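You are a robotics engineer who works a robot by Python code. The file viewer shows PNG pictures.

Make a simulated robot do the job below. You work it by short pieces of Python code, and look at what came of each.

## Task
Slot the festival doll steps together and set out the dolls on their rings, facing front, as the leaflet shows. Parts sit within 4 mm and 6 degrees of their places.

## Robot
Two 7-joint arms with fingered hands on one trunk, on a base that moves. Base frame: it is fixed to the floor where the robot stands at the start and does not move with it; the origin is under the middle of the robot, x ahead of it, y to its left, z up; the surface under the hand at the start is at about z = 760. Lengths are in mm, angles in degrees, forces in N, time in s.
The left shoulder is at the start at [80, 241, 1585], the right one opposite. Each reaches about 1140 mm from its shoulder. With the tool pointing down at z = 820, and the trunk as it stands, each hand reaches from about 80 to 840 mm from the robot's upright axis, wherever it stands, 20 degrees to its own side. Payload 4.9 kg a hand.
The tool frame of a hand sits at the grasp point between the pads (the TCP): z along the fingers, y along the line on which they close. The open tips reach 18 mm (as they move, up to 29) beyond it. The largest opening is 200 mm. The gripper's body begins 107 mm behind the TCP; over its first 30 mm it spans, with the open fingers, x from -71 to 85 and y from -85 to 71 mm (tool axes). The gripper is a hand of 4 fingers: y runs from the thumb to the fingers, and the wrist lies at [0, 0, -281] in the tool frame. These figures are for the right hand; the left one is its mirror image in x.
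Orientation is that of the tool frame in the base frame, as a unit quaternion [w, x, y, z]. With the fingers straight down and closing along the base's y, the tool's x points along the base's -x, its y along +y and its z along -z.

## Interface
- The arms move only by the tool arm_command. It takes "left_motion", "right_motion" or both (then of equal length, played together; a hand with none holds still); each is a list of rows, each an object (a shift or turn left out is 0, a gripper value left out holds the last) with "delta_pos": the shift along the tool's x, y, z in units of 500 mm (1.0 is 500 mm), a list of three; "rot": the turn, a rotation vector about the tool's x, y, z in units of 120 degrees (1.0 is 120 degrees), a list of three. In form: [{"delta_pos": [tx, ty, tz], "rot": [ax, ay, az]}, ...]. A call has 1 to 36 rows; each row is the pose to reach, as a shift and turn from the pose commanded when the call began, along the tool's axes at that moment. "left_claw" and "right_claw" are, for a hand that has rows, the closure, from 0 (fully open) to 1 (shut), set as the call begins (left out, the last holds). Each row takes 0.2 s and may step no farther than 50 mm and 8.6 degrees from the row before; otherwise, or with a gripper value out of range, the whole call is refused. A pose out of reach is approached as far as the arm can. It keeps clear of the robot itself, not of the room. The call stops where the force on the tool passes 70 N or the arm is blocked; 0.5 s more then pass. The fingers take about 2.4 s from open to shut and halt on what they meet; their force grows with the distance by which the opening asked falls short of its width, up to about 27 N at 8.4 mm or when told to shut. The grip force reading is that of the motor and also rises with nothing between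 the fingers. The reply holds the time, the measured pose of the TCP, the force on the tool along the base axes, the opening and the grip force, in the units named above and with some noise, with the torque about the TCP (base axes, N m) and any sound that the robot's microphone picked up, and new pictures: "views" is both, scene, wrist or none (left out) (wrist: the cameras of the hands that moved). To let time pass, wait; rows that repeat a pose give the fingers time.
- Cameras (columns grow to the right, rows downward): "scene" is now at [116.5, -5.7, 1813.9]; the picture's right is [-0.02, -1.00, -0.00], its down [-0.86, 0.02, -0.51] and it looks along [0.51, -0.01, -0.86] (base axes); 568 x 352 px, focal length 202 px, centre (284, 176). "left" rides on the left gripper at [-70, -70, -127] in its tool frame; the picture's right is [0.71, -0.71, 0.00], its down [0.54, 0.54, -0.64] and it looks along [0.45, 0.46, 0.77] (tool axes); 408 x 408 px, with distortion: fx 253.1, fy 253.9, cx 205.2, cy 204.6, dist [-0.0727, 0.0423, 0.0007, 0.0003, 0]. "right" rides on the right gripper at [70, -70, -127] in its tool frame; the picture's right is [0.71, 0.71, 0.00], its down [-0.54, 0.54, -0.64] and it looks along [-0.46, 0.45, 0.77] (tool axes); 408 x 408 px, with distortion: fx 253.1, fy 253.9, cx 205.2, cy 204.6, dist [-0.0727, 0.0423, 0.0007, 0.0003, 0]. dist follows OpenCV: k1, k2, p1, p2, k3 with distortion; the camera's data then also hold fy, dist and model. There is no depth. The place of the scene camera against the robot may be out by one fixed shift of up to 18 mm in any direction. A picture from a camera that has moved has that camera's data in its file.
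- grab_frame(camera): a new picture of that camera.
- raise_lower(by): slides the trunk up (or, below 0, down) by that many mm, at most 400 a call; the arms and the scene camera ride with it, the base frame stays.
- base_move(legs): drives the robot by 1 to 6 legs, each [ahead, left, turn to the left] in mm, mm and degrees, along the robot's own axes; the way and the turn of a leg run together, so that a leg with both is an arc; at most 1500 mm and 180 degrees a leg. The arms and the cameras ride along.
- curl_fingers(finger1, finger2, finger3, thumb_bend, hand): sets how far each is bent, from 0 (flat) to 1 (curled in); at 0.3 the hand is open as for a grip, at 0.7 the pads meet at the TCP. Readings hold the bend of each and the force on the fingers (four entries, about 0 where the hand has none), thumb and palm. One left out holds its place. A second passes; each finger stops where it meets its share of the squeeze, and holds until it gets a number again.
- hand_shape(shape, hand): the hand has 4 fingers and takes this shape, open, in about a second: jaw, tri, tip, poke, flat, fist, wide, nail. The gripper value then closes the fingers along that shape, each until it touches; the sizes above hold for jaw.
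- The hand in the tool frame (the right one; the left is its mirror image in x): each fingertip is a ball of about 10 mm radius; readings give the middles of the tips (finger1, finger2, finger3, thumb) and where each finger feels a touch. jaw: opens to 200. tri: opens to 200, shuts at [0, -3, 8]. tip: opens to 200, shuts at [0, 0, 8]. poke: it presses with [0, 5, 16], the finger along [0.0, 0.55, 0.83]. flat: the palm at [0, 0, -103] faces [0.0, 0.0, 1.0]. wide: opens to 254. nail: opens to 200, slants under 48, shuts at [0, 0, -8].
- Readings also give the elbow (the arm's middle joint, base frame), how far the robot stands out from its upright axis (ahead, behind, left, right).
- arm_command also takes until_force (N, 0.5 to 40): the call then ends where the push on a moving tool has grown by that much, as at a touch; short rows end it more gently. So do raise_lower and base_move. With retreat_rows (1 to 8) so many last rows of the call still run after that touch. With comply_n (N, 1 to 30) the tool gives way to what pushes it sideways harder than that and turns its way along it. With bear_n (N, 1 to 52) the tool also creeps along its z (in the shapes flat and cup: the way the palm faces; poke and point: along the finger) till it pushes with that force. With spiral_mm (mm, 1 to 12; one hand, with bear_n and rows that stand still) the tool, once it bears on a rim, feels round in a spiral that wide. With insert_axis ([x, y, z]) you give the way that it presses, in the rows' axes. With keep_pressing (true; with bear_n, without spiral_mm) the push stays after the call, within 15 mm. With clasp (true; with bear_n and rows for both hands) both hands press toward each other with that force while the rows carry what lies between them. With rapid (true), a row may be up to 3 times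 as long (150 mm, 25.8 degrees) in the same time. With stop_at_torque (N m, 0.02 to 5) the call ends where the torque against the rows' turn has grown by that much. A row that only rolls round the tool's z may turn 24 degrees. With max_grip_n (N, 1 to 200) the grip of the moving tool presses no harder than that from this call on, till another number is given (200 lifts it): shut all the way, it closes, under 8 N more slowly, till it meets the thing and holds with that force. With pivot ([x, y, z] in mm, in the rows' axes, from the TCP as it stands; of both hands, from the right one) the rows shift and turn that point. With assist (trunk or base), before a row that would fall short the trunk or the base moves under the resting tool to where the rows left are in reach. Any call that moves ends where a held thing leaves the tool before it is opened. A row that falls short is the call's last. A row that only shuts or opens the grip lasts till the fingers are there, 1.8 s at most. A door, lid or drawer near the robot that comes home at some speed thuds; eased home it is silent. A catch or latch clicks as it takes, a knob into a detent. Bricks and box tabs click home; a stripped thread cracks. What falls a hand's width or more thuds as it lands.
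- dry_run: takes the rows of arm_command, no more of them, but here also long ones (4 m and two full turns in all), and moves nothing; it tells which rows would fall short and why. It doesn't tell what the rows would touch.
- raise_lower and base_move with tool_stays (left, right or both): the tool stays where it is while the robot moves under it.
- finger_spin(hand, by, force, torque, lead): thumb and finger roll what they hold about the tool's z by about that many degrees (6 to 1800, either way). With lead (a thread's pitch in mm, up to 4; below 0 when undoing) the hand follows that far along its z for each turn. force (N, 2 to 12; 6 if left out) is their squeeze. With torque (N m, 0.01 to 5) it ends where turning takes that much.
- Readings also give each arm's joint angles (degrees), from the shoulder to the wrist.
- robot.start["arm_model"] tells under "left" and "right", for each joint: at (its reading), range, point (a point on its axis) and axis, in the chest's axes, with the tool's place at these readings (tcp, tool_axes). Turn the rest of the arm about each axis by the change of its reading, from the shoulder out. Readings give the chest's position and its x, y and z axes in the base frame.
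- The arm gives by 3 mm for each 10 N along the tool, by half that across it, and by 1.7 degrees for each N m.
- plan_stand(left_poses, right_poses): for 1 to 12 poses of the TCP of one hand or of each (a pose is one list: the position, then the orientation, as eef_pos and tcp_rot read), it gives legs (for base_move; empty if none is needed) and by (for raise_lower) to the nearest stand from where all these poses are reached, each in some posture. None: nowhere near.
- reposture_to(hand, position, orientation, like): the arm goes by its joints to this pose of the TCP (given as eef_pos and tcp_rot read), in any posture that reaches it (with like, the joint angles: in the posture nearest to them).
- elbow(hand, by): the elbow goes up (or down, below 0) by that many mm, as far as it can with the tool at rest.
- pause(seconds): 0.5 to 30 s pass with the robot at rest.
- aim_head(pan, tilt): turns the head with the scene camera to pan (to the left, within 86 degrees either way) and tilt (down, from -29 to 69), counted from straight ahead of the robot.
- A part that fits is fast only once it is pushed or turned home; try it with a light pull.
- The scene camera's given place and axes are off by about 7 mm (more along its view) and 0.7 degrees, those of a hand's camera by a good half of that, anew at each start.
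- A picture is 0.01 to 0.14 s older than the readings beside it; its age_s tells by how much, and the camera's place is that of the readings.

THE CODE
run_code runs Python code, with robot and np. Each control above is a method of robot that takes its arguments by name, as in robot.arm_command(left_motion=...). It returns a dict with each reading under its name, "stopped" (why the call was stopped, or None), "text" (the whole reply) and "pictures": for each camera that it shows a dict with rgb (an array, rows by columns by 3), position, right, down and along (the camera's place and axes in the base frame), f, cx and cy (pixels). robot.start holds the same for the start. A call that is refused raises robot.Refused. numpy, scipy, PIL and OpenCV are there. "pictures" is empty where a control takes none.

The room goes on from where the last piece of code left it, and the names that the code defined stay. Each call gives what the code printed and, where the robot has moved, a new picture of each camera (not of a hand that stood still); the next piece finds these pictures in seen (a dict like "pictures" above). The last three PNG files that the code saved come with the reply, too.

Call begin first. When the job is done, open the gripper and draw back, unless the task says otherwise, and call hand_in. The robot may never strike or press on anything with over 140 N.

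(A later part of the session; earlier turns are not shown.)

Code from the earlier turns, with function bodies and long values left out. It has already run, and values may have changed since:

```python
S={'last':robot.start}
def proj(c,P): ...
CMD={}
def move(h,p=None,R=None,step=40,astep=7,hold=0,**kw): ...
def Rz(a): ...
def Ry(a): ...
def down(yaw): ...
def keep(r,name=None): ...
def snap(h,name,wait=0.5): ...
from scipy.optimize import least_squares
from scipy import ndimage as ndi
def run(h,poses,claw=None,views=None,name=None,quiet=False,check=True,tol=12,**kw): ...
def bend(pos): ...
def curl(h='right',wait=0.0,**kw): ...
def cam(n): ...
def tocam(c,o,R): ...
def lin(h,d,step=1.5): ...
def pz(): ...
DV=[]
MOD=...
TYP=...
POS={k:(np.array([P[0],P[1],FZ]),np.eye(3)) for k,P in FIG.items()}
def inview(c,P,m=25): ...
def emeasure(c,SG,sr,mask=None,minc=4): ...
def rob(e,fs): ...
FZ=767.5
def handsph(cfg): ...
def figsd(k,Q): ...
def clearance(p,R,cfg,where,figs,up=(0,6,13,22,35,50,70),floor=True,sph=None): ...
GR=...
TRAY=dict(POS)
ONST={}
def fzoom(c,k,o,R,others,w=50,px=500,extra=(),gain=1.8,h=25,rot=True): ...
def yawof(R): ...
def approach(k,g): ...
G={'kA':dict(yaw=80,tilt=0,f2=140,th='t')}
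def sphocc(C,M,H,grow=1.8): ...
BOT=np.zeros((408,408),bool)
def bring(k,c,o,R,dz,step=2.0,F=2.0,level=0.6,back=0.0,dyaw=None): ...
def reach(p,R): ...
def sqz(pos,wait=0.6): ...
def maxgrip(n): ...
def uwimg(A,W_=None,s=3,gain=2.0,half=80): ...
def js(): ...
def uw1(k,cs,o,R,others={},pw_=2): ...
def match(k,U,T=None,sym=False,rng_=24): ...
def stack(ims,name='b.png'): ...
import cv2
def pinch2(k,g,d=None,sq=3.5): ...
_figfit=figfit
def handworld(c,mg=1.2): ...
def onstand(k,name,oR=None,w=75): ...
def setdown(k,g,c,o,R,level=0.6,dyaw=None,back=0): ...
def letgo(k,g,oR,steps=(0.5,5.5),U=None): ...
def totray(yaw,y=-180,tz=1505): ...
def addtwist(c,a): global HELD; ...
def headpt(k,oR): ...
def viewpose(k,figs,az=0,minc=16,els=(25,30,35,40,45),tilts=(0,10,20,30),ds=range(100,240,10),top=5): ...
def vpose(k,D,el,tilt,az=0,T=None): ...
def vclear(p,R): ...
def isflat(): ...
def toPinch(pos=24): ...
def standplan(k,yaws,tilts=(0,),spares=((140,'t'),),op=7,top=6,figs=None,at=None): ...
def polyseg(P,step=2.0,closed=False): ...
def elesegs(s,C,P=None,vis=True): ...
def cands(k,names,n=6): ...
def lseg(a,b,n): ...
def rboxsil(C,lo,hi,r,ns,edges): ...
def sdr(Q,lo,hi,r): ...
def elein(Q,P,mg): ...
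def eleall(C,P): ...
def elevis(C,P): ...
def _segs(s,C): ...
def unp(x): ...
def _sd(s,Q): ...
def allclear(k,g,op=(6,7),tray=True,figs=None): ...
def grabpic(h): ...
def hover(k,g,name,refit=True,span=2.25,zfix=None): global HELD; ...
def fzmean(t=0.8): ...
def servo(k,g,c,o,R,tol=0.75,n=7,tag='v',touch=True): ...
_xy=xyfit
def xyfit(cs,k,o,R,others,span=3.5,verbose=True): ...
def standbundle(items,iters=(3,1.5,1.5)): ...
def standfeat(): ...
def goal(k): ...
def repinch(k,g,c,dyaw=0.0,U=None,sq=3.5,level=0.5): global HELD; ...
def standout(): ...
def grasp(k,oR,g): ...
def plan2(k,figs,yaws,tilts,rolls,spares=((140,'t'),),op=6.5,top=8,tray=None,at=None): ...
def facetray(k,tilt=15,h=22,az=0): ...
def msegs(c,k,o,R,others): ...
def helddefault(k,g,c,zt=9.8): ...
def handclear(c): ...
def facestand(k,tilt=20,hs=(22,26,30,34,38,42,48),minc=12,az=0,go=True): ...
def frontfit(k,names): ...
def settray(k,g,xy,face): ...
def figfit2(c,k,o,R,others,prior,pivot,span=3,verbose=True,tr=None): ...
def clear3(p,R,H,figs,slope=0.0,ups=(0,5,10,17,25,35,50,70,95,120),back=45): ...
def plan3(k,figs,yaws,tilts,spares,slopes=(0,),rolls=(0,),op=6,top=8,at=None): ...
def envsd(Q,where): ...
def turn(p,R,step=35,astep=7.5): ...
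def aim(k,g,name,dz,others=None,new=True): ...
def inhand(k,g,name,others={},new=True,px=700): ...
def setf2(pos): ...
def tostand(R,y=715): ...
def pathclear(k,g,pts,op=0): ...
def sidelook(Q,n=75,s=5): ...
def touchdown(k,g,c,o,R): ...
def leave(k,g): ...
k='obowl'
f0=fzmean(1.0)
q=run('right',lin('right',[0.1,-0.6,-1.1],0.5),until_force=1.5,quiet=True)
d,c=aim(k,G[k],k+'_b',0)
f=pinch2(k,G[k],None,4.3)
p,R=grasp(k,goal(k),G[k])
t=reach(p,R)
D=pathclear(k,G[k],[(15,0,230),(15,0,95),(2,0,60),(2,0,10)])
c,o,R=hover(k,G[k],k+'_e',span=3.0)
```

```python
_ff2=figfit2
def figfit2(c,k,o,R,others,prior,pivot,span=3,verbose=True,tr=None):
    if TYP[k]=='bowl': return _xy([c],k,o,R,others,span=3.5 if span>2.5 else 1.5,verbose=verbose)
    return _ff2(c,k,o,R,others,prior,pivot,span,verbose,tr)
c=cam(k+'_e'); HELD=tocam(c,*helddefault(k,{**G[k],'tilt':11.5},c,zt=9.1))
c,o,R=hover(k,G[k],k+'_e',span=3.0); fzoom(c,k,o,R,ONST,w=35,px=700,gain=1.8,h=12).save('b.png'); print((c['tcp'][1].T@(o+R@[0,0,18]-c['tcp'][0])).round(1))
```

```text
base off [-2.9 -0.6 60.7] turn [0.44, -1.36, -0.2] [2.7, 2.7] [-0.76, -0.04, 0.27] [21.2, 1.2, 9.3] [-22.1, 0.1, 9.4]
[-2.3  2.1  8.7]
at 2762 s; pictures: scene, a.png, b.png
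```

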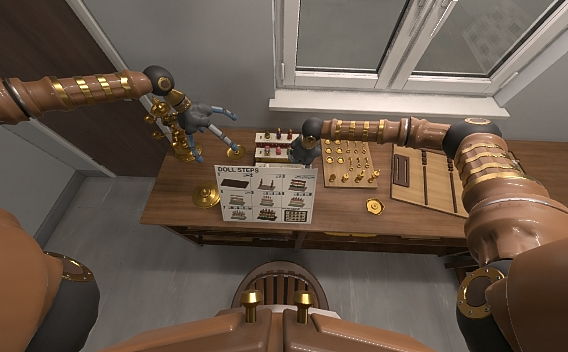

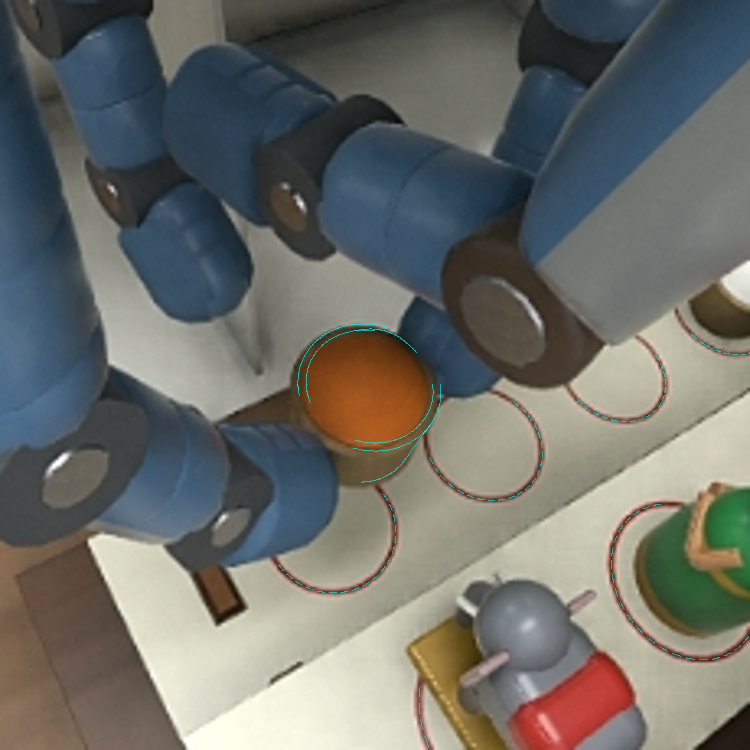

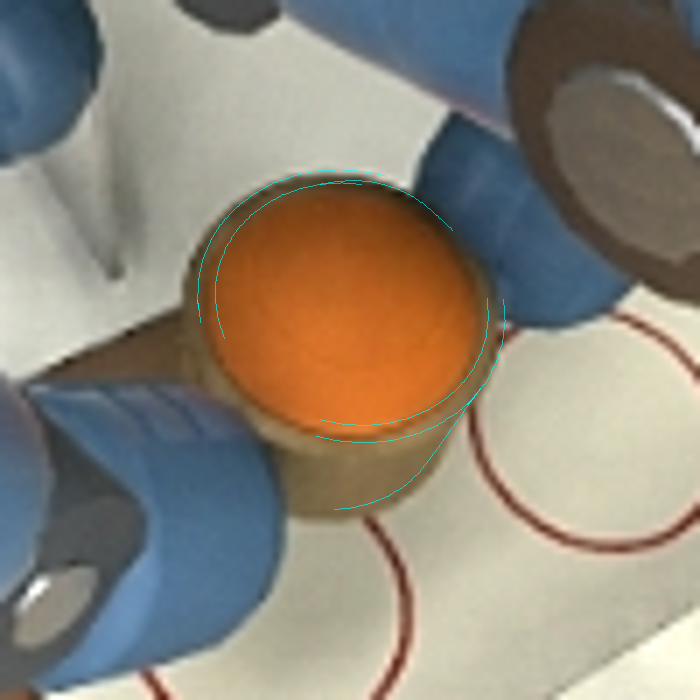

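```python
def heapfit(c,k,o,R,verbose=True):
    th_=np.radians(np.arange(0,360,6)); Hp=np.concatenate([np.c_[r*np.cos(th_),r*np.sin(th_),z+0*th_] for z,r in MOD['bowl'].pts[3:]])
    def model(o):
        uv=proj(c,o+Hp@R.T).astype(np.float32); m=cv2.moments(cv2.convexHull(uv)); return np.array([m['m10'],m['m01']])/m['m00'],m['m00']
    m0,A0=model(o); u0,v0=int(m0[0])-32,int(m0[1])-32; s=4; a=cv2.resize(np.ascontiguousarray(c['rgb'][v0:v0+64,u0:u0+64]).astype(np.float32),None,fx=s,fy=s,interpolation=cv2.INTER_CUBIC)
    h=ndi.gaussian_filter((a[...,0]-a[...,1])/(a[...,0]+a[...,1]+4),2); hc=np.median(h[32*s-24:32*s+24,32*s-24:32*s+24]); M=ndi.binary_opening(h>(hc+0.08)/2,iterations=8); lab,n=ndi.label(M); M=ndi.binary_fill_holes(lab==lab[32*s,32*s])
    yy,xx=np.nonzero(M); uv=np.array([(xx.mean()+0.5)/s-0.5+u0,(yy.mean()+0.5)/s-0.5+v0]); A=M.sum()/s/s
    x=least_squares(lambda x:model(o+[x[0],x[1],0])[0]-uv,[0.,0.],diff_step=None,x_scale=1.0,jac=lambda x:np.stack([(model(o+[x[0]+.5,x[1],0])[0]-model(o+[x[0]-.5,x[1],0])[0]),(model(o+[x[0],x[1]+.5,0])[0]-model(o+[x[0],x[1]-.5,0])[0])],1)).x
    if verbose: print('heap shift',x.round(2),'size ratio',round(float(np.sqrt(A/A0)),3))
    return o+[x[0],x[1],0],R
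def figfit2(c,k,o,R,others,prior,pivot,span=3,verbose=True,tr=None):
    if k=='obowl': return heapfit(c,k,o,R,verbose)
    if TYP[k]=='bowl': return _xy([c],k,o,R,others,span=3.5 if span>2.5 else 1.5,verbose=verbose)
    return _ff2(c,k,o,R,others,prior,pivot,span,verbose,tr)
cb=cam('obowl_b'); ob,Rb=_xy([cb],k,*POS[k],{}); heapfit(cb,k,ob,Rb)
o,R=heapfit(c,k,o,R); HELD=tocam(c,o,R); fzoom(c,k,o,R,ONST,w=35,px=700,gain=1.8,h=12).save('b.png'); print((c['tcp'][1].T@(o+R@[0,0,18]-c['tcp'][0])).round(1),(o-goal(k)[0]).round(1))
```

```text
obowl fit [0.11, -0.15, 0.0, 0.0, -0.0, 0.0] n [79] med 0.17
heap shift [-0.1  0.1] size ratio 1.015
heap shift [ 0.7 -1.5] size ratio 1.018
[-0.6  1.7  8.8] [-2.3 -2.  60.7]
at 2762 s; pictures: b.png
```

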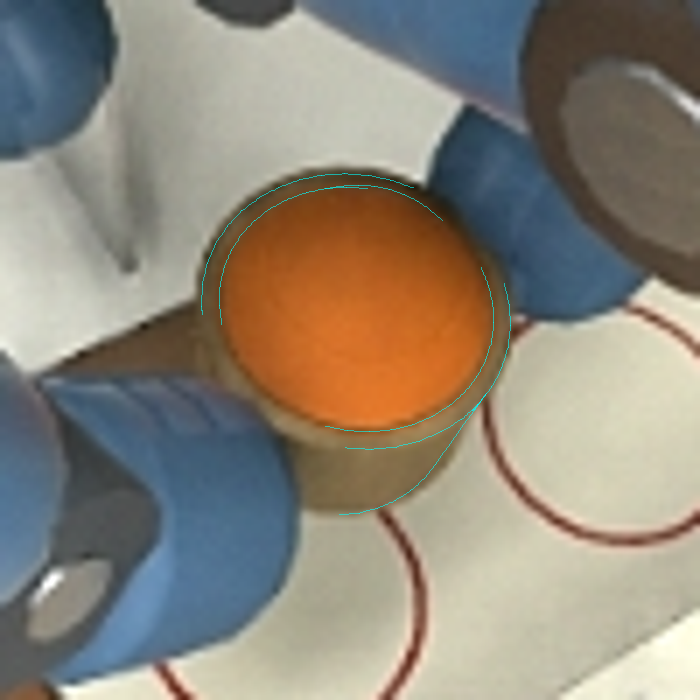

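```python
_xyf=xyfit
def xyfit(cs,k,o,R,others,span=3.5,verbose=True):
    if k=='obowl': return np.mean([heapfit(c,k,o,R,verbose)[0] for c in cs],0),R
    return _xyf(cs,k,o,R,others,span,verbose)
r=bring(k,c,o,R,15,back=1.5,level=0,dyaw=0); assert not r['stopped']; c,o,R=hover(k,G[k],k+'_f'); handclear(c)
c,o,R=setdown(k,G[k],c,o,R,level=0,dyaw=0); handclear(c); sidelook(goal('eB')[0]+[-25,0,25],n=50,s=8)
```

```text
base off [-0.5  0.7 15.1] turn [0.5, -1.38, -0.18] [2.8, 2.7] [0.39, -0.01, 0.15] [21.2, 1.2, 9.3] [-22.1, 0.1, 9.4]
{'eB': 17.7, 'stand': 12.9}
base off [-0.4 -0.2  2. ] turn [0.5, -1.39, -0.19] [2.7, 2.8] [0.18, 0.19, -0.1] [21.2, 1.2, 9.3] [-22.1, 0.1, 9.4]
touch force 0.83 steps 5
   depth fix 1.5
base off [ 0.7 -0.3  0. ] turn [0.49, -1.44, -0.18] [2.6, 2.7] [0.22, 0.51, 0.61] [21.2, 1.2, 9.3] [-21.6, -0.9, 10.6]
{'eB': 9.7, 'stand': 3.3}
at 2783 s; pictures: scene, right, a.png, b.png
```

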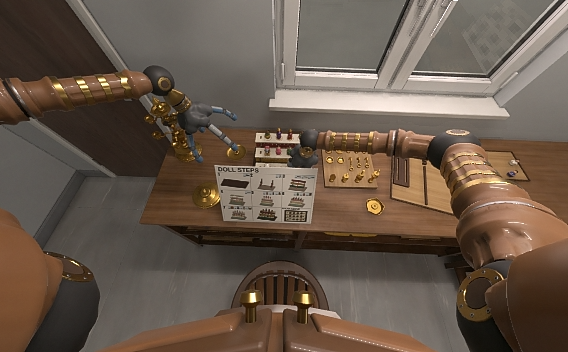

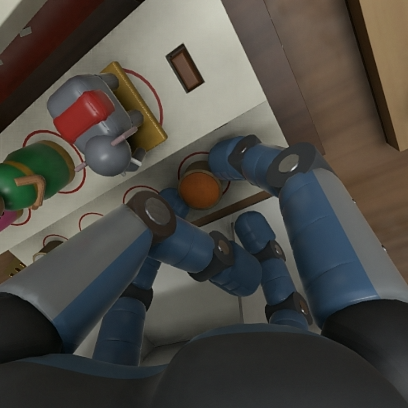

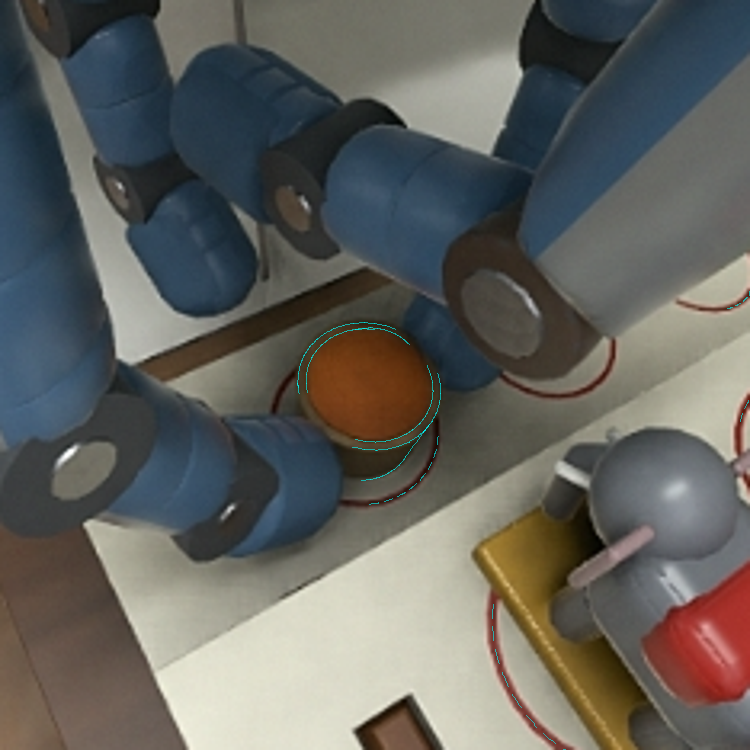

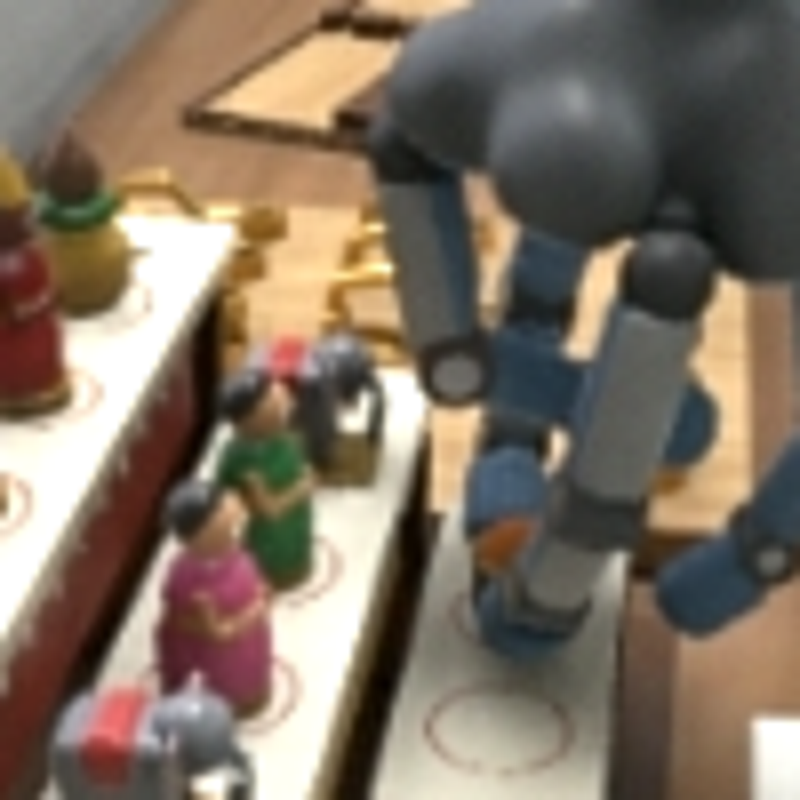

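```python
c=letgo(k,G[k],(o,R),steps=(0.5,5.0))
p,_=grasp(k,goal(k),G[k]); move('right',p+[0,0,65],step=6,until_force=3,quiet=True); c=onstand(k,k+'_r4',w=50)
```

```text
pos 24.0 0.1 0.0 [-0.16, -0.35, 0.12] [25.4, 0.0, 8.9] [-24.0, 0.4, 8.5] None
pos 28.5 0.0 0.1 [0.03, 0.34, -0.21] [28.8, 0.0, 8.8] [-30.4, -0.2, 8.2] None
heap shift [-0.7 -0.3] size ratio 0.993
obowl stands off [-0.  -0.6  0. ] turn [0.0, 0.0, -0.19]
heap shift [0.3 1.7] size ratio 0.919
obowl stands off [0.3 1.1 0. ] turn [0.0, 0.0, -0.19]
heap shift [0.7 0.4] size ratio 0.882
obowl stands off [1.  1.5 0. ] turn [0.0, 0.0, -0.19]
at 2794 s; pictures: scene, right, a.png
```

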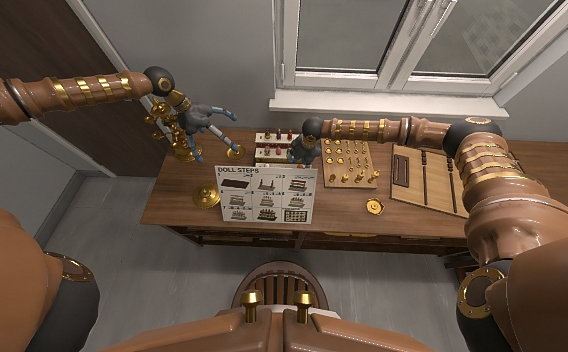

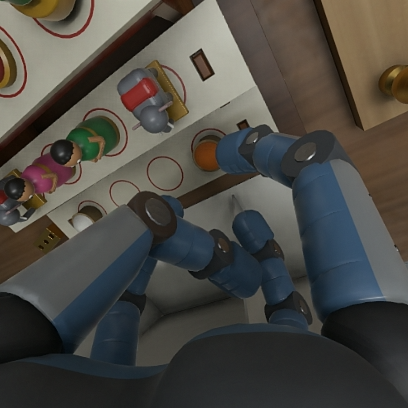

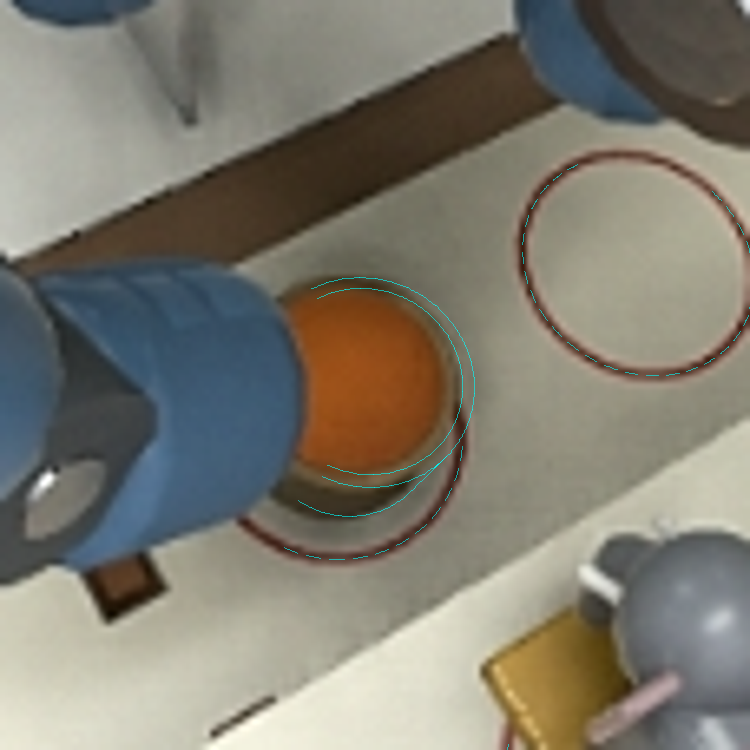

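```python
ONST[k]=(goal(k)[0]+[0,-0.6,0],goal(k)[1])
move('right',p+[15,0,95],step=8,until_force=3,quiet=True); move('right',p+[15,-35,95],step=8,until_force=3,quiet=True); c=onstand(k,k+'_r5',w=50)
o2,_=_xy([c],k,*ONST[k],ONST,span=1.0); print((o2-goal(k)[0]).round(1))
```

```text
heap shift [-0.1 -0.1] size ratio 1.0
obowl stands off [-0.1 -0.7  0. ] turn [0.0, 0.0, -0.0]
obowl fit [-0.42, -0.12, 0.0, -0.0, -0.0, -0.0] n [67] med 0.17
[-0.  -0.8  0. ]
at 2798 s; pictures: scene, right, a.png
```

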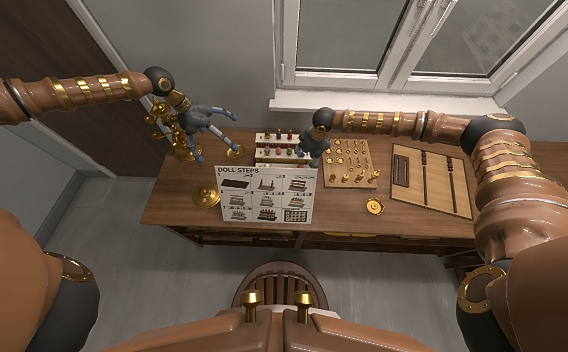

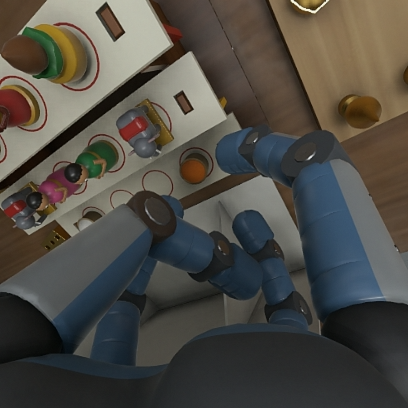

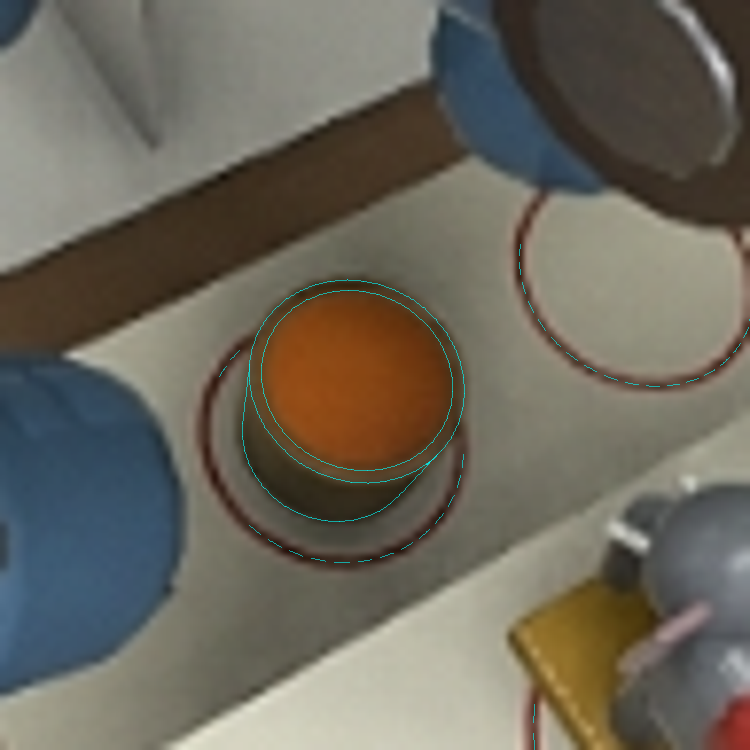

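```python
pc=CMD['right'][0]; move('right',[pc[0],pc[1],1090],step=15,quiet=True)
def plan4(k,figs,yaws,tilts,spares,rolls=(0,),op=5.5,top=8):
    r=GR[TYP[k]][1]+9; out=[]; F={j:ONST.get(j,goal(j)) for j in figs if j!=k}; u=np.array([0,5,10,17,25,35,50,62,78,95,110,125,140,160]); sh=np.c_[np.clip((u-60)*15/35,0,15),0*u,u]
    for f2,th in spares:
        H=handsph((r+op,f2,r+op,th))
        for yaw in yaws:
            for tilt in tilts:
                for ro in rolls:
                    g=dict(yaw=yaw,tilt=tilt,roll=ro,f2=f2,th=th); p,R=grasp(k,goal(k),g); Q=(p+H[:,:3]@R.T)[None]+sh[:,None]; D={n:float((d-H[:,3]).min()) for n,d in envsd(Q,'stand').items()}
                    for j,(o,Ro) in F.items(): D[j]=float((figsd(j,(Q-o)@Ro)-H[:,3]).min())
                    tip=sorted(D.items(),key=lambda x:x[1]); out.append((round(tip[0][1],1),[(a,round(x)) for a,x in tip[:4]],g))
    out.sort(key=lambda x:-x[0]); return out[:top]
for kk,fg in (('white',list(ONST)),('blue',list(ONST)+['white']),('blue',list(ONST)),('white',list(ONST)+['blue'])):
    print(kk,len(fg))
    for x in plan4(kk,fg,range(-125,-50,7),(7,12,17),((50,'t'),(140,'t')),top=4): print(x)
    for x in plan4(kk,fg,range(55,130,7),(-14,-7,0),((140,'t'),),top=2): print(x)
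```

```text
white 10
(10.1, [('stand', 10), ('wbowl', 11), ('leaf', 19), ('green', 26)], {'yaw': -69, 'tilt': 17, 'roll': 0, 'f2': 50, 'th': 't'})
(9.3, [('wbowl', 9), ('stand', 14), ('leaf', 17), ('pink', 28)], {'yaw': -76, 'tilt': 17, 'roll': 0, 'f2': 50, 'th': 't'})
(9.2, [('stand', 9), ('wbowl', 9), ('eA', 18), ('pink', 23)], {'yaw': -111, 'tilt': 12, 'roll': 0, 'f2': 50, 'th': 't'})
(9.2, [('stand', 9), ('wbowl', 11), ('pink', 23), ('green', 24)], {'yaw': -69, 'tilt': 12, 'roll': 0, 'f2': 50, 'th': 't'})
(-11.8, [('stand', -12), ('red', -1), ('eA', 7), ('green', 9)], {'yaw': 55, 'tilt': -14, 'roll': 0, 'f2': 140, 'th': 't'})
(-11.8, [('stand', -12), ('leaf', -4), ('red', -3), ('purple', 4)], {'yaw': 76, 'tilt': -14, 'roll': 0, 'f2': 140, 'th': 't'})
blue 11
(7.1, [('white', 7), ('obowl', 10), ('stand', 10), ('eB', 18)], {'yaw': -69, 'tilt': 17, 'roll': 0, 'f2': 50, 'th': 't'})
(6.8, [('white', 7), ('stand', 9), ('obowl', 10), ('eB', 16)], {'yaw': -69, 'tilt': 12, 'roll': 0, 'f2': 50, 'th': 't'})
(6.4, [('white', 6), ('stand', 8), ('obowl', 10), ('eB', 13)], {'yaw': -69, 'tilt': 7, 'roll': 0, 'f2': 50, 'th': 't'})
(5.9, [('stand', 6), ('white', 6), ('obowl', 14), ('leaf', 20)], {'yaw': -118, 'tilt': 17, 'roll': 0, 'f2': 50, 'th': 't'})
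(-11.8, [('stand', -12), ('kB', -4), ('white', 10), ('pink', 15)], {'yaw': 55, 'tilt': -14, 'roll': 0, 'f2': 140, 'th': 't'})
(-11.8, [('stand', -12), ('leaf', -4), ('kB', -3), ('white', 1)], {'yaw': 76, 'tilt': -14, 'roll': 0, 'f2': 140, 'th': 't'})
blue 10
(10.1, [('stand', 10), ('obowl', 12), ('leaf', 19), ('pink', 26)], {'yaw': -111, 'tilt': 17, 'roll': 0, 'f2': 50, 'th': 't'})
(9.8, [('obowl', 10), ('stand', 14), ('leaf', 17), ('green', 29)], {'yaw': -104, 'tilt': 17, 'roll': 0, 'f2': 50, 'th': 't'})
(9.7, [('obowl', 10), ('stand', 10), ('eB', 18), ('leaf', 19)], {'yaw': -69, 'tilt': 17, 'roll': 0, 'f2': 50, 'th': 't'})
(9.6, [('obowl', 10), ('stand', 14), ('green', 23), ('leaf', 26)], {'yaw': -104, 'tilt': 12, 'roll': 0, 'f2': 50, 'th': 't'})
(-11.8, [('stand', -12), ('kB', -4), ('pink', 15), ('obowl', 15)], {'yaw': 55, 'tilt': -14, 'roll': 0, 'f2': 140, 'th': 't'})
(-11.8, [('stand', -12), ('leaf', -4), ('kB', -3), ('red', 5)], {'yaw': 76, 'tilt': -14, 'roll': 0, 'f2': 140, 'th': 't'})
white 11
(7.1, [('blue', 7), ('wbowl', 9), ('stand', 10), ('eA', 20)], {'yaw': -111, 'tilt': 17, 'roll': 0, 'f2': 50, 'th': 't'})
(6.8, [('blue', 7), ('stand', 9), ('wbowl', 9), ('eA', 18)], {'yaw': -111, 'tilt': 12, 'roll': 0, 'f2': 50, 'th': 't'})
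(6.4, [('blue', 6), ('stand', 8), ('wbowl', 10), ('eA', 15)], {'yaw': -111, 'tilt': 7, 'roll': 0, 'f2': 50, 'th': 't'})
(5.9, [('stand', 6), ('blue', 11), ('wbowl', 11), ('eA', 14)], {'yaw': -118, 'tilt': 17, 'roll': 0, 'f2': 50, 'th': 't'})
(-11.8, [('stand', -12), ('red', -1), ('eA', 7), ('green', 9)], {'yaw': 55, 'tilt': -14, 'roll': 0, 'f2': 140, 'th': 't'})
(-11.8, [('stand', -12), ('leaf', -4), ('red', -3), ('purple', 4)], {'yaw': 76, 'tilt': -14, 'roll': 0, 'f2': 140, 'th': 't'})
at 2801 s; pictures: scene, right
```

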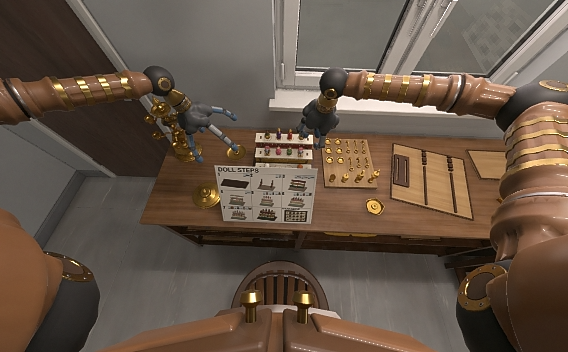

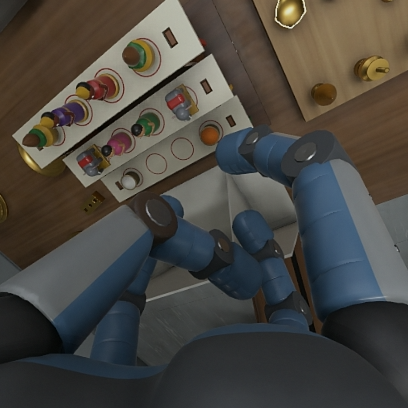

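```python
def facetray(k,tilt=15,h=24,az=0):
    T=headpt(k,TRAY[k]); R=TRAY[k][1]@Rz(180+az)@Ry(-tilt)@down(-45); p=T+[0,0,h]-R@[0,0,9.0]
    tips=S['last']['right_fingertips']; cl=clearance(p,R,(tips[0][0],min(140,tips[1][1]),-tips[2][0],'t'),'tray',TRAY); print('yaw',round(yawof(R)),{a:round(b) for a,b in cl.items() if b<40}); assert min(cl.values())>7
    turn([p[0],p[1],930],R); move('right',p+[0,0,25],R,step=20,quiet=True); move('right',p,R,step=6,until_force=2.5,quiet=True)
    cs=[cam(snap('right',k+'_ft%d'%i)) for i in range(2)]; oR=xyfit(cs,k,*TRAY[k],TRAY); U=uw1(k,cs,*oR)
    print('moved',(oR[0]-TRAY[k][0]).round(1),'sym',match(k,U,sym=True),'tpl',match(k,U)); run('right',lin('right',[0,0,60],10),quiet=True)
    return U,[uwimg(U[0],s=4),fzoom(cs[0],k,*oR,TRAY,w=35,px=500,h=22)]
maxgrip(20); totray(-20,y=-190,tz=1470); sqz(32,0.5)
UFw,iw=facetray('white'); UFb,ib=facetray('blue'); stack(iw,'a.png'); stack(ib,'b.png')
```

```text
base [39.9, -169.4, 0.2] None L [ 698.8  106.8 1075.9] R [ 752.8 -340.4 1087.5]
trunk [45.7, -167.7, 1468.9] None L [ 699.5  107.1 1076.9] R [ 752.9 -340.5 1087.8] [475.5, -652.0, 1344.9]
joints [40.3, 73.4, -86.2, 95.9, 73.7, -95.1, -15.3] elbow [475.5, -652.0, 1344.9] chest 1468.9
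pos 32 0.1 0.0 [-0.36, 0.4, 0.05] [32.0, -0.3, 8.6] [-32.0, 0.1, 8.4] None
yaw -66 {'white': 16}
white fit [-0.02, -0.15, 0.0, 0.0, 0.0, -0.0] n [77, 78] med 0.25
moved [-1.  -0.2  0. ] sym {'eyes': (0.2, 0.87), 'arms': (0.0, 0.64)} tpl {'eyes': (0.1, 0.69), 'arms': (-0.4, 0.64)}
yaw -113 {'blue': 16, 'white': 33}
blue fit [-0.15, 0.03, -0.01, -0.0, -0.0, -0.0] n [75, 76] med 0.25
moved [-0.6  0.5 -0. ] sym {'eyes': (-0.0, 0.97), 'arms': (0.2, 0.56)} tpl {'eyes': (0.6, 0.8), 'arms': (0.9, 0.69)}
at 2833 s; pictures: scene, right, left, a.png, b.png
```

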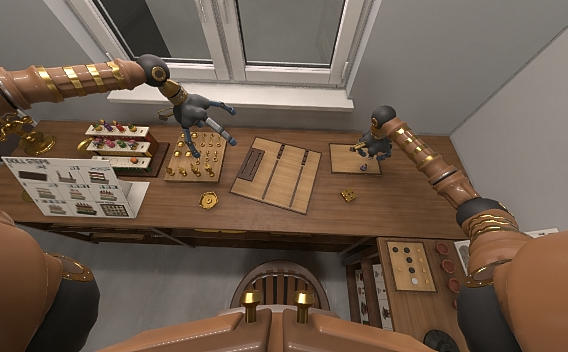

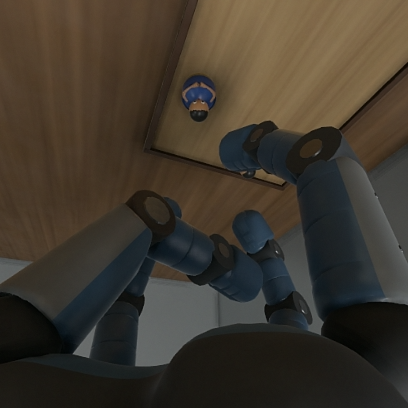

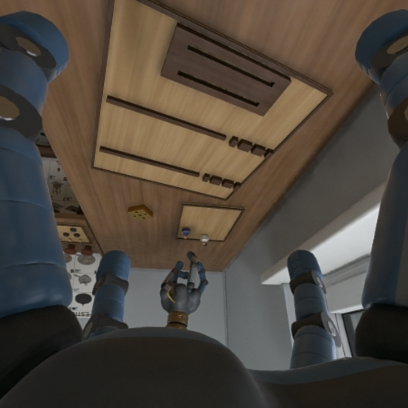

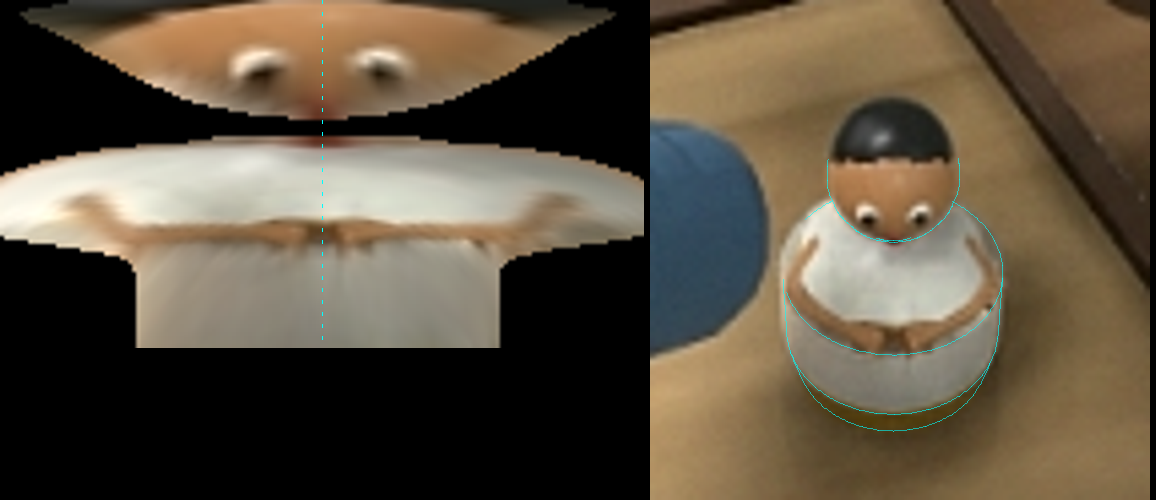

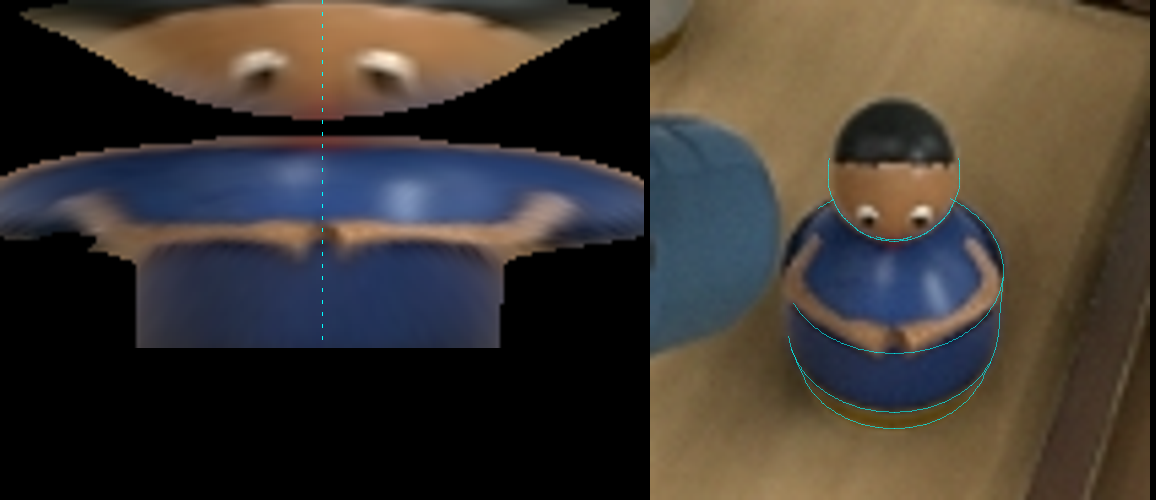

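```python
k='white'; G[k]=dict(yaw=-71,tilt=12,f2=52,th='t'); allclear(k,G[k])
p,R=grasp(k,TRAY[k],G[k]); turn([p[0],p[1],950],R); js(); t=reach(p-[0,0,6],R); print(t[:200])
if 'every row is in reach' in t:
    d,c=approach(k,G[k]); js()
    if np.hypot(*d[:2])>2.5: run('right',lin('right',[d[0]*0.7,d[1]*0.7,0],1.0),quiet=True); d,c=aim(k,G[k],k+'_a',25)
    Ua=uw1(k,[c],*S['aimed'])
```

```text
white {'yaw': -71, 'tilt': 12, 'f2': 52, 'th': 't'} tray {'floor': 12, 'rim': 23, 'blue': 25, 'white': 5} stand {'stand': 10, 'leaf': 27, 'pink': 23, 'green': 25, 'wbowl': 10, 'white': 6} yaws 87 108
joints [60.1, 77.7, -107.3, 80.3, 73.9, -60.2, -150.1] elbow [375.3, -763.9, 1365.1] chest 1471.3
every row is in reach
right fingertips at the last pose, as now bent (base frame): [[810.0, -680.0, 795.0], [763.0, -645.0, 786.0], [814.0, -616.0, 796.0], [767.0, -646.0, 845.0]]
fingers w=56.1 bend=[0.64, 0.53, 0.64, 1.0] tips=[[25.0, -0.5, 8.8], [0.6, 51.7, 8.3], [-24.7, -0.6, 9.1], [0.1, 35.3, -48.3]] ff=[0.0, 0.0, 0.0, 0.1, 0.0, 0.0]
fingers w=56.6 bend=[0.64, 0.53, 0.64, 0.99] tips=[[25.0, -0.5, 8.8], [0.6, 51.7, 8.3], [-24.7, -0.6, 9.1], [-0.4, 34.5, -48.8]] ff=[0.1, 0.0, 0.0, 0.0, 0.0, 0.0]
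white fit [0.03, 0.04, 0.0, -0.0, 0.0, 0.0] n [21] med 0.34
off [ 3.7 -1.7  1.6] turn [-0.36, 0.03, 0.18] moved [2.5 0.  0. ]
joints [56.2, 69.2, -109.9, 68.4, 70.8, -53.4, -154.4] elbow [385.2, -728.0, 1297.3] chest 1470.4
white fit [0.31, -0.37, 0.0, -0.0, -0.0, -0.0] n [23] med 0.35
off [1.1 0.1 2.1] turn [-0.36, 0.03, 0.18] moved [ 3.8 -0.4  0. ]
at 2850 s; pictures: scene, right, a.png
```

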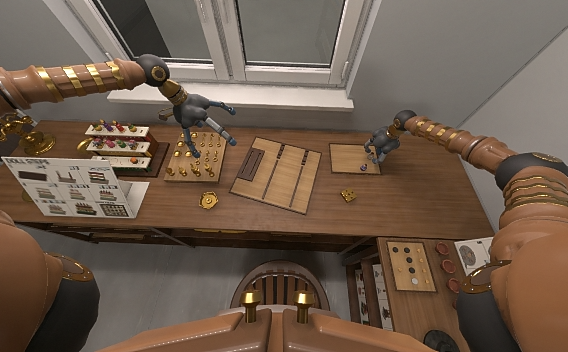

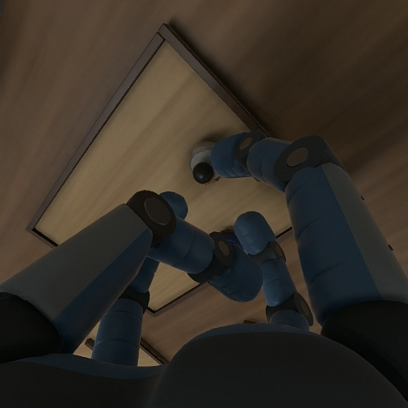

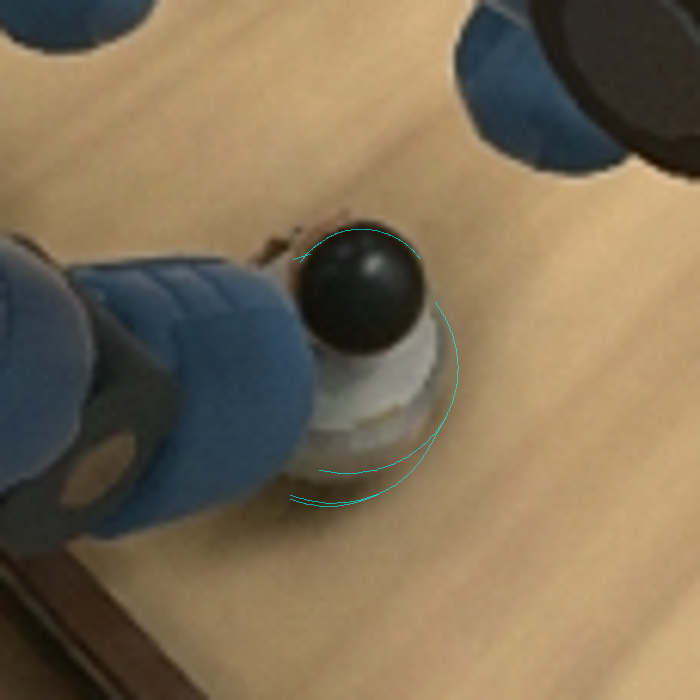

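```python
def sphsil(C,h,r,step=12):
    v=C-h; D=np.linalg.norm(v); v=v/D; a=np.cross(v,[0,0,1]); a/=np.linalg.norm(a); b=np.cross(v,a); t=np.radians(np.arange(0,361,step))[:,None]
    Q=h+v*r*r/D+r*np.sqrt(1-(r/D)**2)*(a*np.cos(t)+b*np.sin(t)); return np.stack([Q[:-1],Q[1:]],1)
def hairvis(C,SG,hd):
    M=SG.mean(1); d=C-M; d/=np.linalg.norm(d,axis=1)[:,None]; w=np.array([0,0,hd[0]])-M; t=np.clip((w*d).sum(1),0,None); return np.linalg.norm(w-t[:,None]*d,axis=1)>hd[1]+0.15
OB0=[]
P0_={'white':(np.array([812,-650.2,FZ]),Rz(157.8)),'blue':(np.array([735.6,-597.7,FZ]),Rz(110.7))}
for kk in ('white','blue'):
    for nm in DV+['wbowl_a','wbowl_b']:
        cc=cam(nm); o_,R_=P0_[kk]
        if not inview(cc,o_+[0,0,35],20) or np.linalg.norm(cc['position']-o_)>290 or sphocc(cc['position'],(o_+[0,0,20])[None]+[[0,0,0],[0,0,20],[12,0,0],[-12,0,0],[0,12,0],[0,-12,0]],handworld(cc)).any(): continue
        o2,_=_figfit([cc],kk,o_,R_,{},prior=(1.5,1.5,0.1,.01,.01,.01),srs=(2,1.5,1.25),verbose=False); OB0.append((cc,o2,R_))
hd=MOD['sit'].head; xh=np.array([-1.5,hd[0]+1.5,8.6])
for sr in (3,2,1.5):
    OB=[]
    for cc,o_,R_ in OB0:
        C=R_.T@(cc['position']-o_); SG=sphsil(C,np.array([xh[0],0,xh[1]]),xh[2]); I=np.nonzero(hairvis(C,SG,hd))[0]; J,uv,nn=emeasure(cc,o_+SG[I]@R_.T,sr,BOT); OB.append((cc,o_,R_,C,I[J],uv,nn))
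    eh=lambda x:np.concatenate([((proj(cc,o_+sphsil(C,np.array([x[0],0,x[1]]),x[2])[I].mean(1)@R_.T)-uv)*nn).sum(1) for cc,o_,R_,C,I,uv,nn in OB if len(I)])
    xh=least_squares(lambda x:rob(eh(x),0.5),xh).x; print(len(OB),xh.round(2),np.median(np.abs(eh(xh))).round(2))
HAIR=xh.copy(); _ms2=msegs
def msegs(c,k,o,R,others):
    SG=_ms2(c,k,o,R,others)
    if TYP[k]=='sit':
        C=R.T@(c['position']-o); hc=np.array([HAIR[0],0,HAIR[1]])
        if len(SG): SG=SG[hairvis(C,SG-hc+[0,0,1.],(1.,HAIR[2]+0.6))] if False else SG[~sphocc(C,SG.mean(1),np.r_[hc,HAIR[2]][None],0.6)]
        H=sphsil(C,hc,HAIR[2],10); H=H[hairvis(C,H,MOD['sit'].head)]; H=H[~sphocc(c['position'],o+H.mean(1)@R.T,handworld(c))]; SG=np.concatenate([SG,H])
    return SG
d,c=aim(k,G[k],k+'_a',25,new=False)
```

```text
20 [-1.4 36.6  7.8] 0.32
20 [-1.  36.6  8.1] 0.22
20 [-1.6 37.   7.4] 0.18
white fit [0.31, -0.37, 0.0, -0.0, -0.0, -0.0] n [23] med 0.35
off [1.1 0.1 2.1] turn [-0.36, 0.03, 0.18] moved [ 3.8 -0.4  0. ]
at 2850 s; pictures: a.png
```

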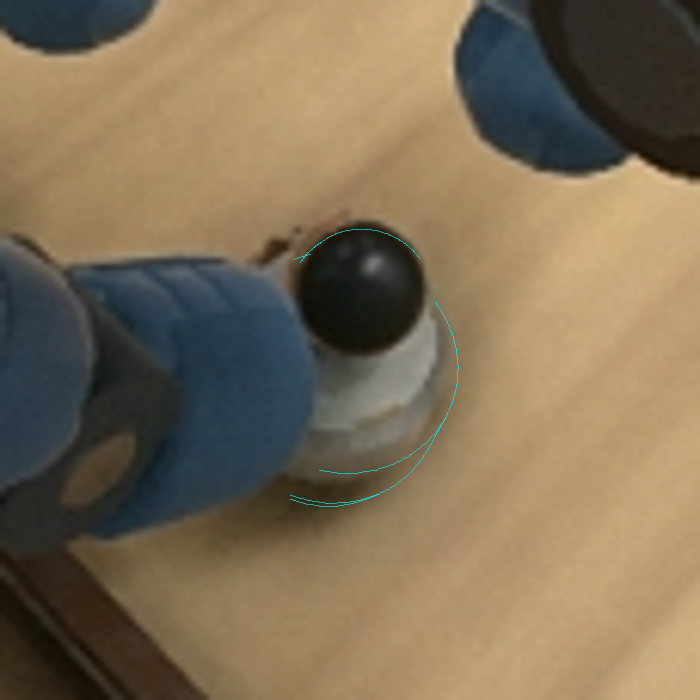

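```python
msegs=_ms2
def darkblob(c,Q,n=22,s=3):
    m0=proj(c,Q)[0]; u0,v0=int(m0[0])-n,int(m0[1])-n; a=cv2.resize(np.ascontiguousarray(c['rgb'][v0:v0+2*n,u0:u0+2*n]).astype(np.float32),None,fx=s,fy=s,interpolation=cv2.INTER_CUBIC)
    L=a.max(-1); rp=8*253/np.linalg.norm(Q-c['position'])*s; yy,xx=np.mgrid[:2*n*s,:2*n*s]; rr=np.hypot(xx-n*s,yy-n*s); lo=np.percentile(L[rr<rp],30); hi=np.percentile(L[(rr>1.1*rp)&(rr<1.5*rp)],35)
    M=ndi.binary_fill_holes(L<(lo+hi)/2); M=ndi.binary_opening(M,iterations=int(rp*0.35)); lab,nn=ndi.label(M)
    if nn==0: return None
    j=np.bincount(lab[(rr<rp)&M]).argmax() if ((rr<rp)&M).any() else 0
    if j==0: return None
    yy,xx=np.nonzero(lab==j); return np.array([(xx.mean()+0.5)/s-0.5+u0,(yy.mean()+0.5)/s-0.5+v0]),len(xx)/s/s
def hairmodel(c,o,R,x,hd=None):
    hd=MOD['sit'].head; C=R.T@(c['position']-o); hc=np.array([x[0],0,x[1]]); h0=np.array([0,0,hd[0]]); v=C-hc; D=np.linalg.norm(v); v/=D; a=np.cross(v,[0,0,1]); a/=np.linalg.norm(a); b=np.cross(v,a)
    gx,gy=np.mgrid[-10:10.01:0.25,-10:10.01:0.25]; P_=hc+gx.reshape(-1,1)*a+gy.reshape(-1,1)*b; dd=P_-C; dd/=np.linalg.norm(dd,axis=1)[:,None]
    def hit(cen,r):
        t=dd@(cen-C); q=r*r-(((cen-C)**2).sum()-t*t); return t-np.sqrt(np.clip(q,0,None)),q
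    t1,q1=hit(hc,x[2]); t2,q2=hit(h0,hd[1]); w=np.clip(0.5+q1/(2*x[2])/0.25,0,1)*np.where(q2>0,np.clip(0.5+(t2-t1)/0.15,0,1),1); cen=(P_*w[:,None]).sum(0)/w.sum()
    uv=proj(c,o+np.array([cen,cen+a,cen+b])@R.T); J=abs(np.cross(np.r_[uv[1]-uv[0],0],np.r_[uv[2]-uv[0],0])[2]); return uv[0],w.sum()*0.0625*J
OB=[]
for cc,o_,R_ in OB0:
    b_=darkblob(cc,o_+R_@[-1.5,0,37.5])
    if b_ is not None: OB.append((cc,o_,R_)+b_)
def eh(x): return np.concatenate([np.r_[m[0]-uv,np.sqrt(m[1]/np.pi)-np.sqrt(A/np.pi)] for cc,o_,R_,uv,A in OB for m in [hairmodel(cc,o_,R_,x)]])
xh=least_squares(lambda x:rob(eh(x),0.5),[-1.5,37.2,8.0],diff_step=0.01).x; print(len(OB),xh.round(2),np.median(np.abs(eh(xh).reshape(-1,3)),0).round(2)); HAIR=xh
def hairfit(c,k,o,R,verbose=True):
    for it in range(2):
        b_=darkblob(c,o+R@[HAIR[0],0,HAIR[1]]); m,A=hairmodel(c,o,R,HAIR); Q=o+R@[HAIR[0],0,HAIR[1]]; J=(proj(c,Q+np.eye(3)[:2])-proj(c,Q)).T; x=np.linalg.solve(J,b_[0]-m); o=o+[x[0],x[1],0]
    if verbose: print('hair fit size ratio',round(float(np.sqrt(b_[1]/A)),3))
    return o,R
c=cam(k+'_a'); o,R=hairfit(c,k,*TRAY[k]); print((o-TRAY[k][0]).round(1),(grasp(k,(o,R),G[k])[0]+[0,0,25]-c['tcp'][0]).round(1)); fzoom(c,k,o,R,TRAY,w=45,px=700,h=22).save('a.png')
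```

```text
Traceback (most recent call last):
  File "code342", line 19, in <module>
    b_=darkblob(cc,o_+R_@[-1.5,0,37.5])
  File "code342", line 4, in darkblob
    L=a.max(-1); rp=8*253/np.linalg.norm(Q-c['position'])*s; yy,xx=np.mgrid[:2*n*s,:2*n*s]; rr=np.hypot(xx-n*s,yy-n*s); lo=np.percentile(L[rr<rp],30); hi=np.percentile(L[(rr>1.1*rp)&(rr<1.5*rp)],35)
                                                                                                                                         ~^^^^^^^
IndexError: boolean index did not match indexed array along axis 1; size of axis is 126 but size of corresponding boolean axis is 132
at 2850 s; pictures: none, as the robot has not moved
```

```python
def darkblob(c,Q,n=22,s=3):
    m0=proj(c,Q)[0]; u0,v0=int(m0[0])-n,int(m0[1])-n; im=np.pad(c['rgb'],((40,40),(40,40),(0,0)),mode='edge'); a=cv2.resize(np.ascontiguousarray(im[v0+40:v0+40+2*n,u0+40:u0+40+2*n]).astype(np.float32),None,fx=s,fy=s,interpolation=cv2.INTER_CUBIC)
    L=a.max(-1); rp=8*253/np.linalg.norm(Q-c['position'])*s; yy,xx=np.mgrid[:2*n*s,:2*n*s]; rr=np.hypot(xx-n*s,yy-n*s); lo=np.percentile(L[rr<rp],30); hi=np.percentile(L[(rr>1.1*rp)&(rr<1.5*rp)],35)
    M=ndi.binary_fill_holes(L<(lo+hi)/2); M=ndi.binary_opening(M,iterations=max(1,int(rp*0.25))); lab,nn=ndi.label(M)
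    if nn==0 or not ((rr<rp)&M).any(): return None
    j=np.bincount(lab[(rr<rp)&M]).argmax(); yy,xx=np.nonzero(lab==j); return np.array([(xx.mean()+0.5)/s-0.5+u0,(yy.mean()+0.5)/s-0.5+v0]),len(xx)/s/s
OB=[]
for cc,o_,R_ in OB0:
    b_=darkblob(cc,o_+R_@[-1.5,0,37.5])
    if b_ is not None: OB.append((cc,o_,R_)+b_)
def eh(x): return np.concatenate([np.r_[m[0]-uv,np.sqrt(m[1]/np.pi)-np.sqrt(A/np.pi)] for cc,o_,R_,uv,A in OB for m in [hairmodel(cc,o_,R_,x)]])
xh=least_squares(lambda x:rob(eh(x),0.5),[-1.5,37.2,8.0],diff_step=0.01).x; print(len(OB),xh.round(2),np.median(np.abs(eh(xh).reshape(-1,3)),0).round(2)); HAIR=xh
def hairfit(c,k,o,R,verbose=True):
    for it in range(2):
        b_=darkblob(c,o+R@[HAIR[0],0,HAIR[1]]); m,A=hairmodel(c,o,R,HAIR); Q=o+R@[HAIR[0],0,HAIR[1]]; J=(proj(c,Q+np.eye(3)[:2])-proj(c,Q)).T; x=np.linalg.solve(J,b_[0]-m); o=o+[x[0],x[1],0]
    if verbose: print('hair fit size ratio',round(float(np.sqrt(b_[1]/A)),3))
    return o,R
c=cam(k+'_a'); o,R=hairfit(c,k,*TRAY[k]); print((o-TRAY[k][0]).round(1),(grasp(k,(o,R),G[k])[0]+[0,0,25]-c['tcp'][0]).round(1)); fzoom(c,k,o,R,TRAY,w=45,px=700,h=22).save('a.png')
```

```text
20 [-1.5 37.4  8.2] [0.7 1.3 0.1]
hair fit size ratio 1.006
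[ 1.2 -0.1  0. ] [-1.4  0.4  2.1]
at 2850 s; pictures: a.png
```

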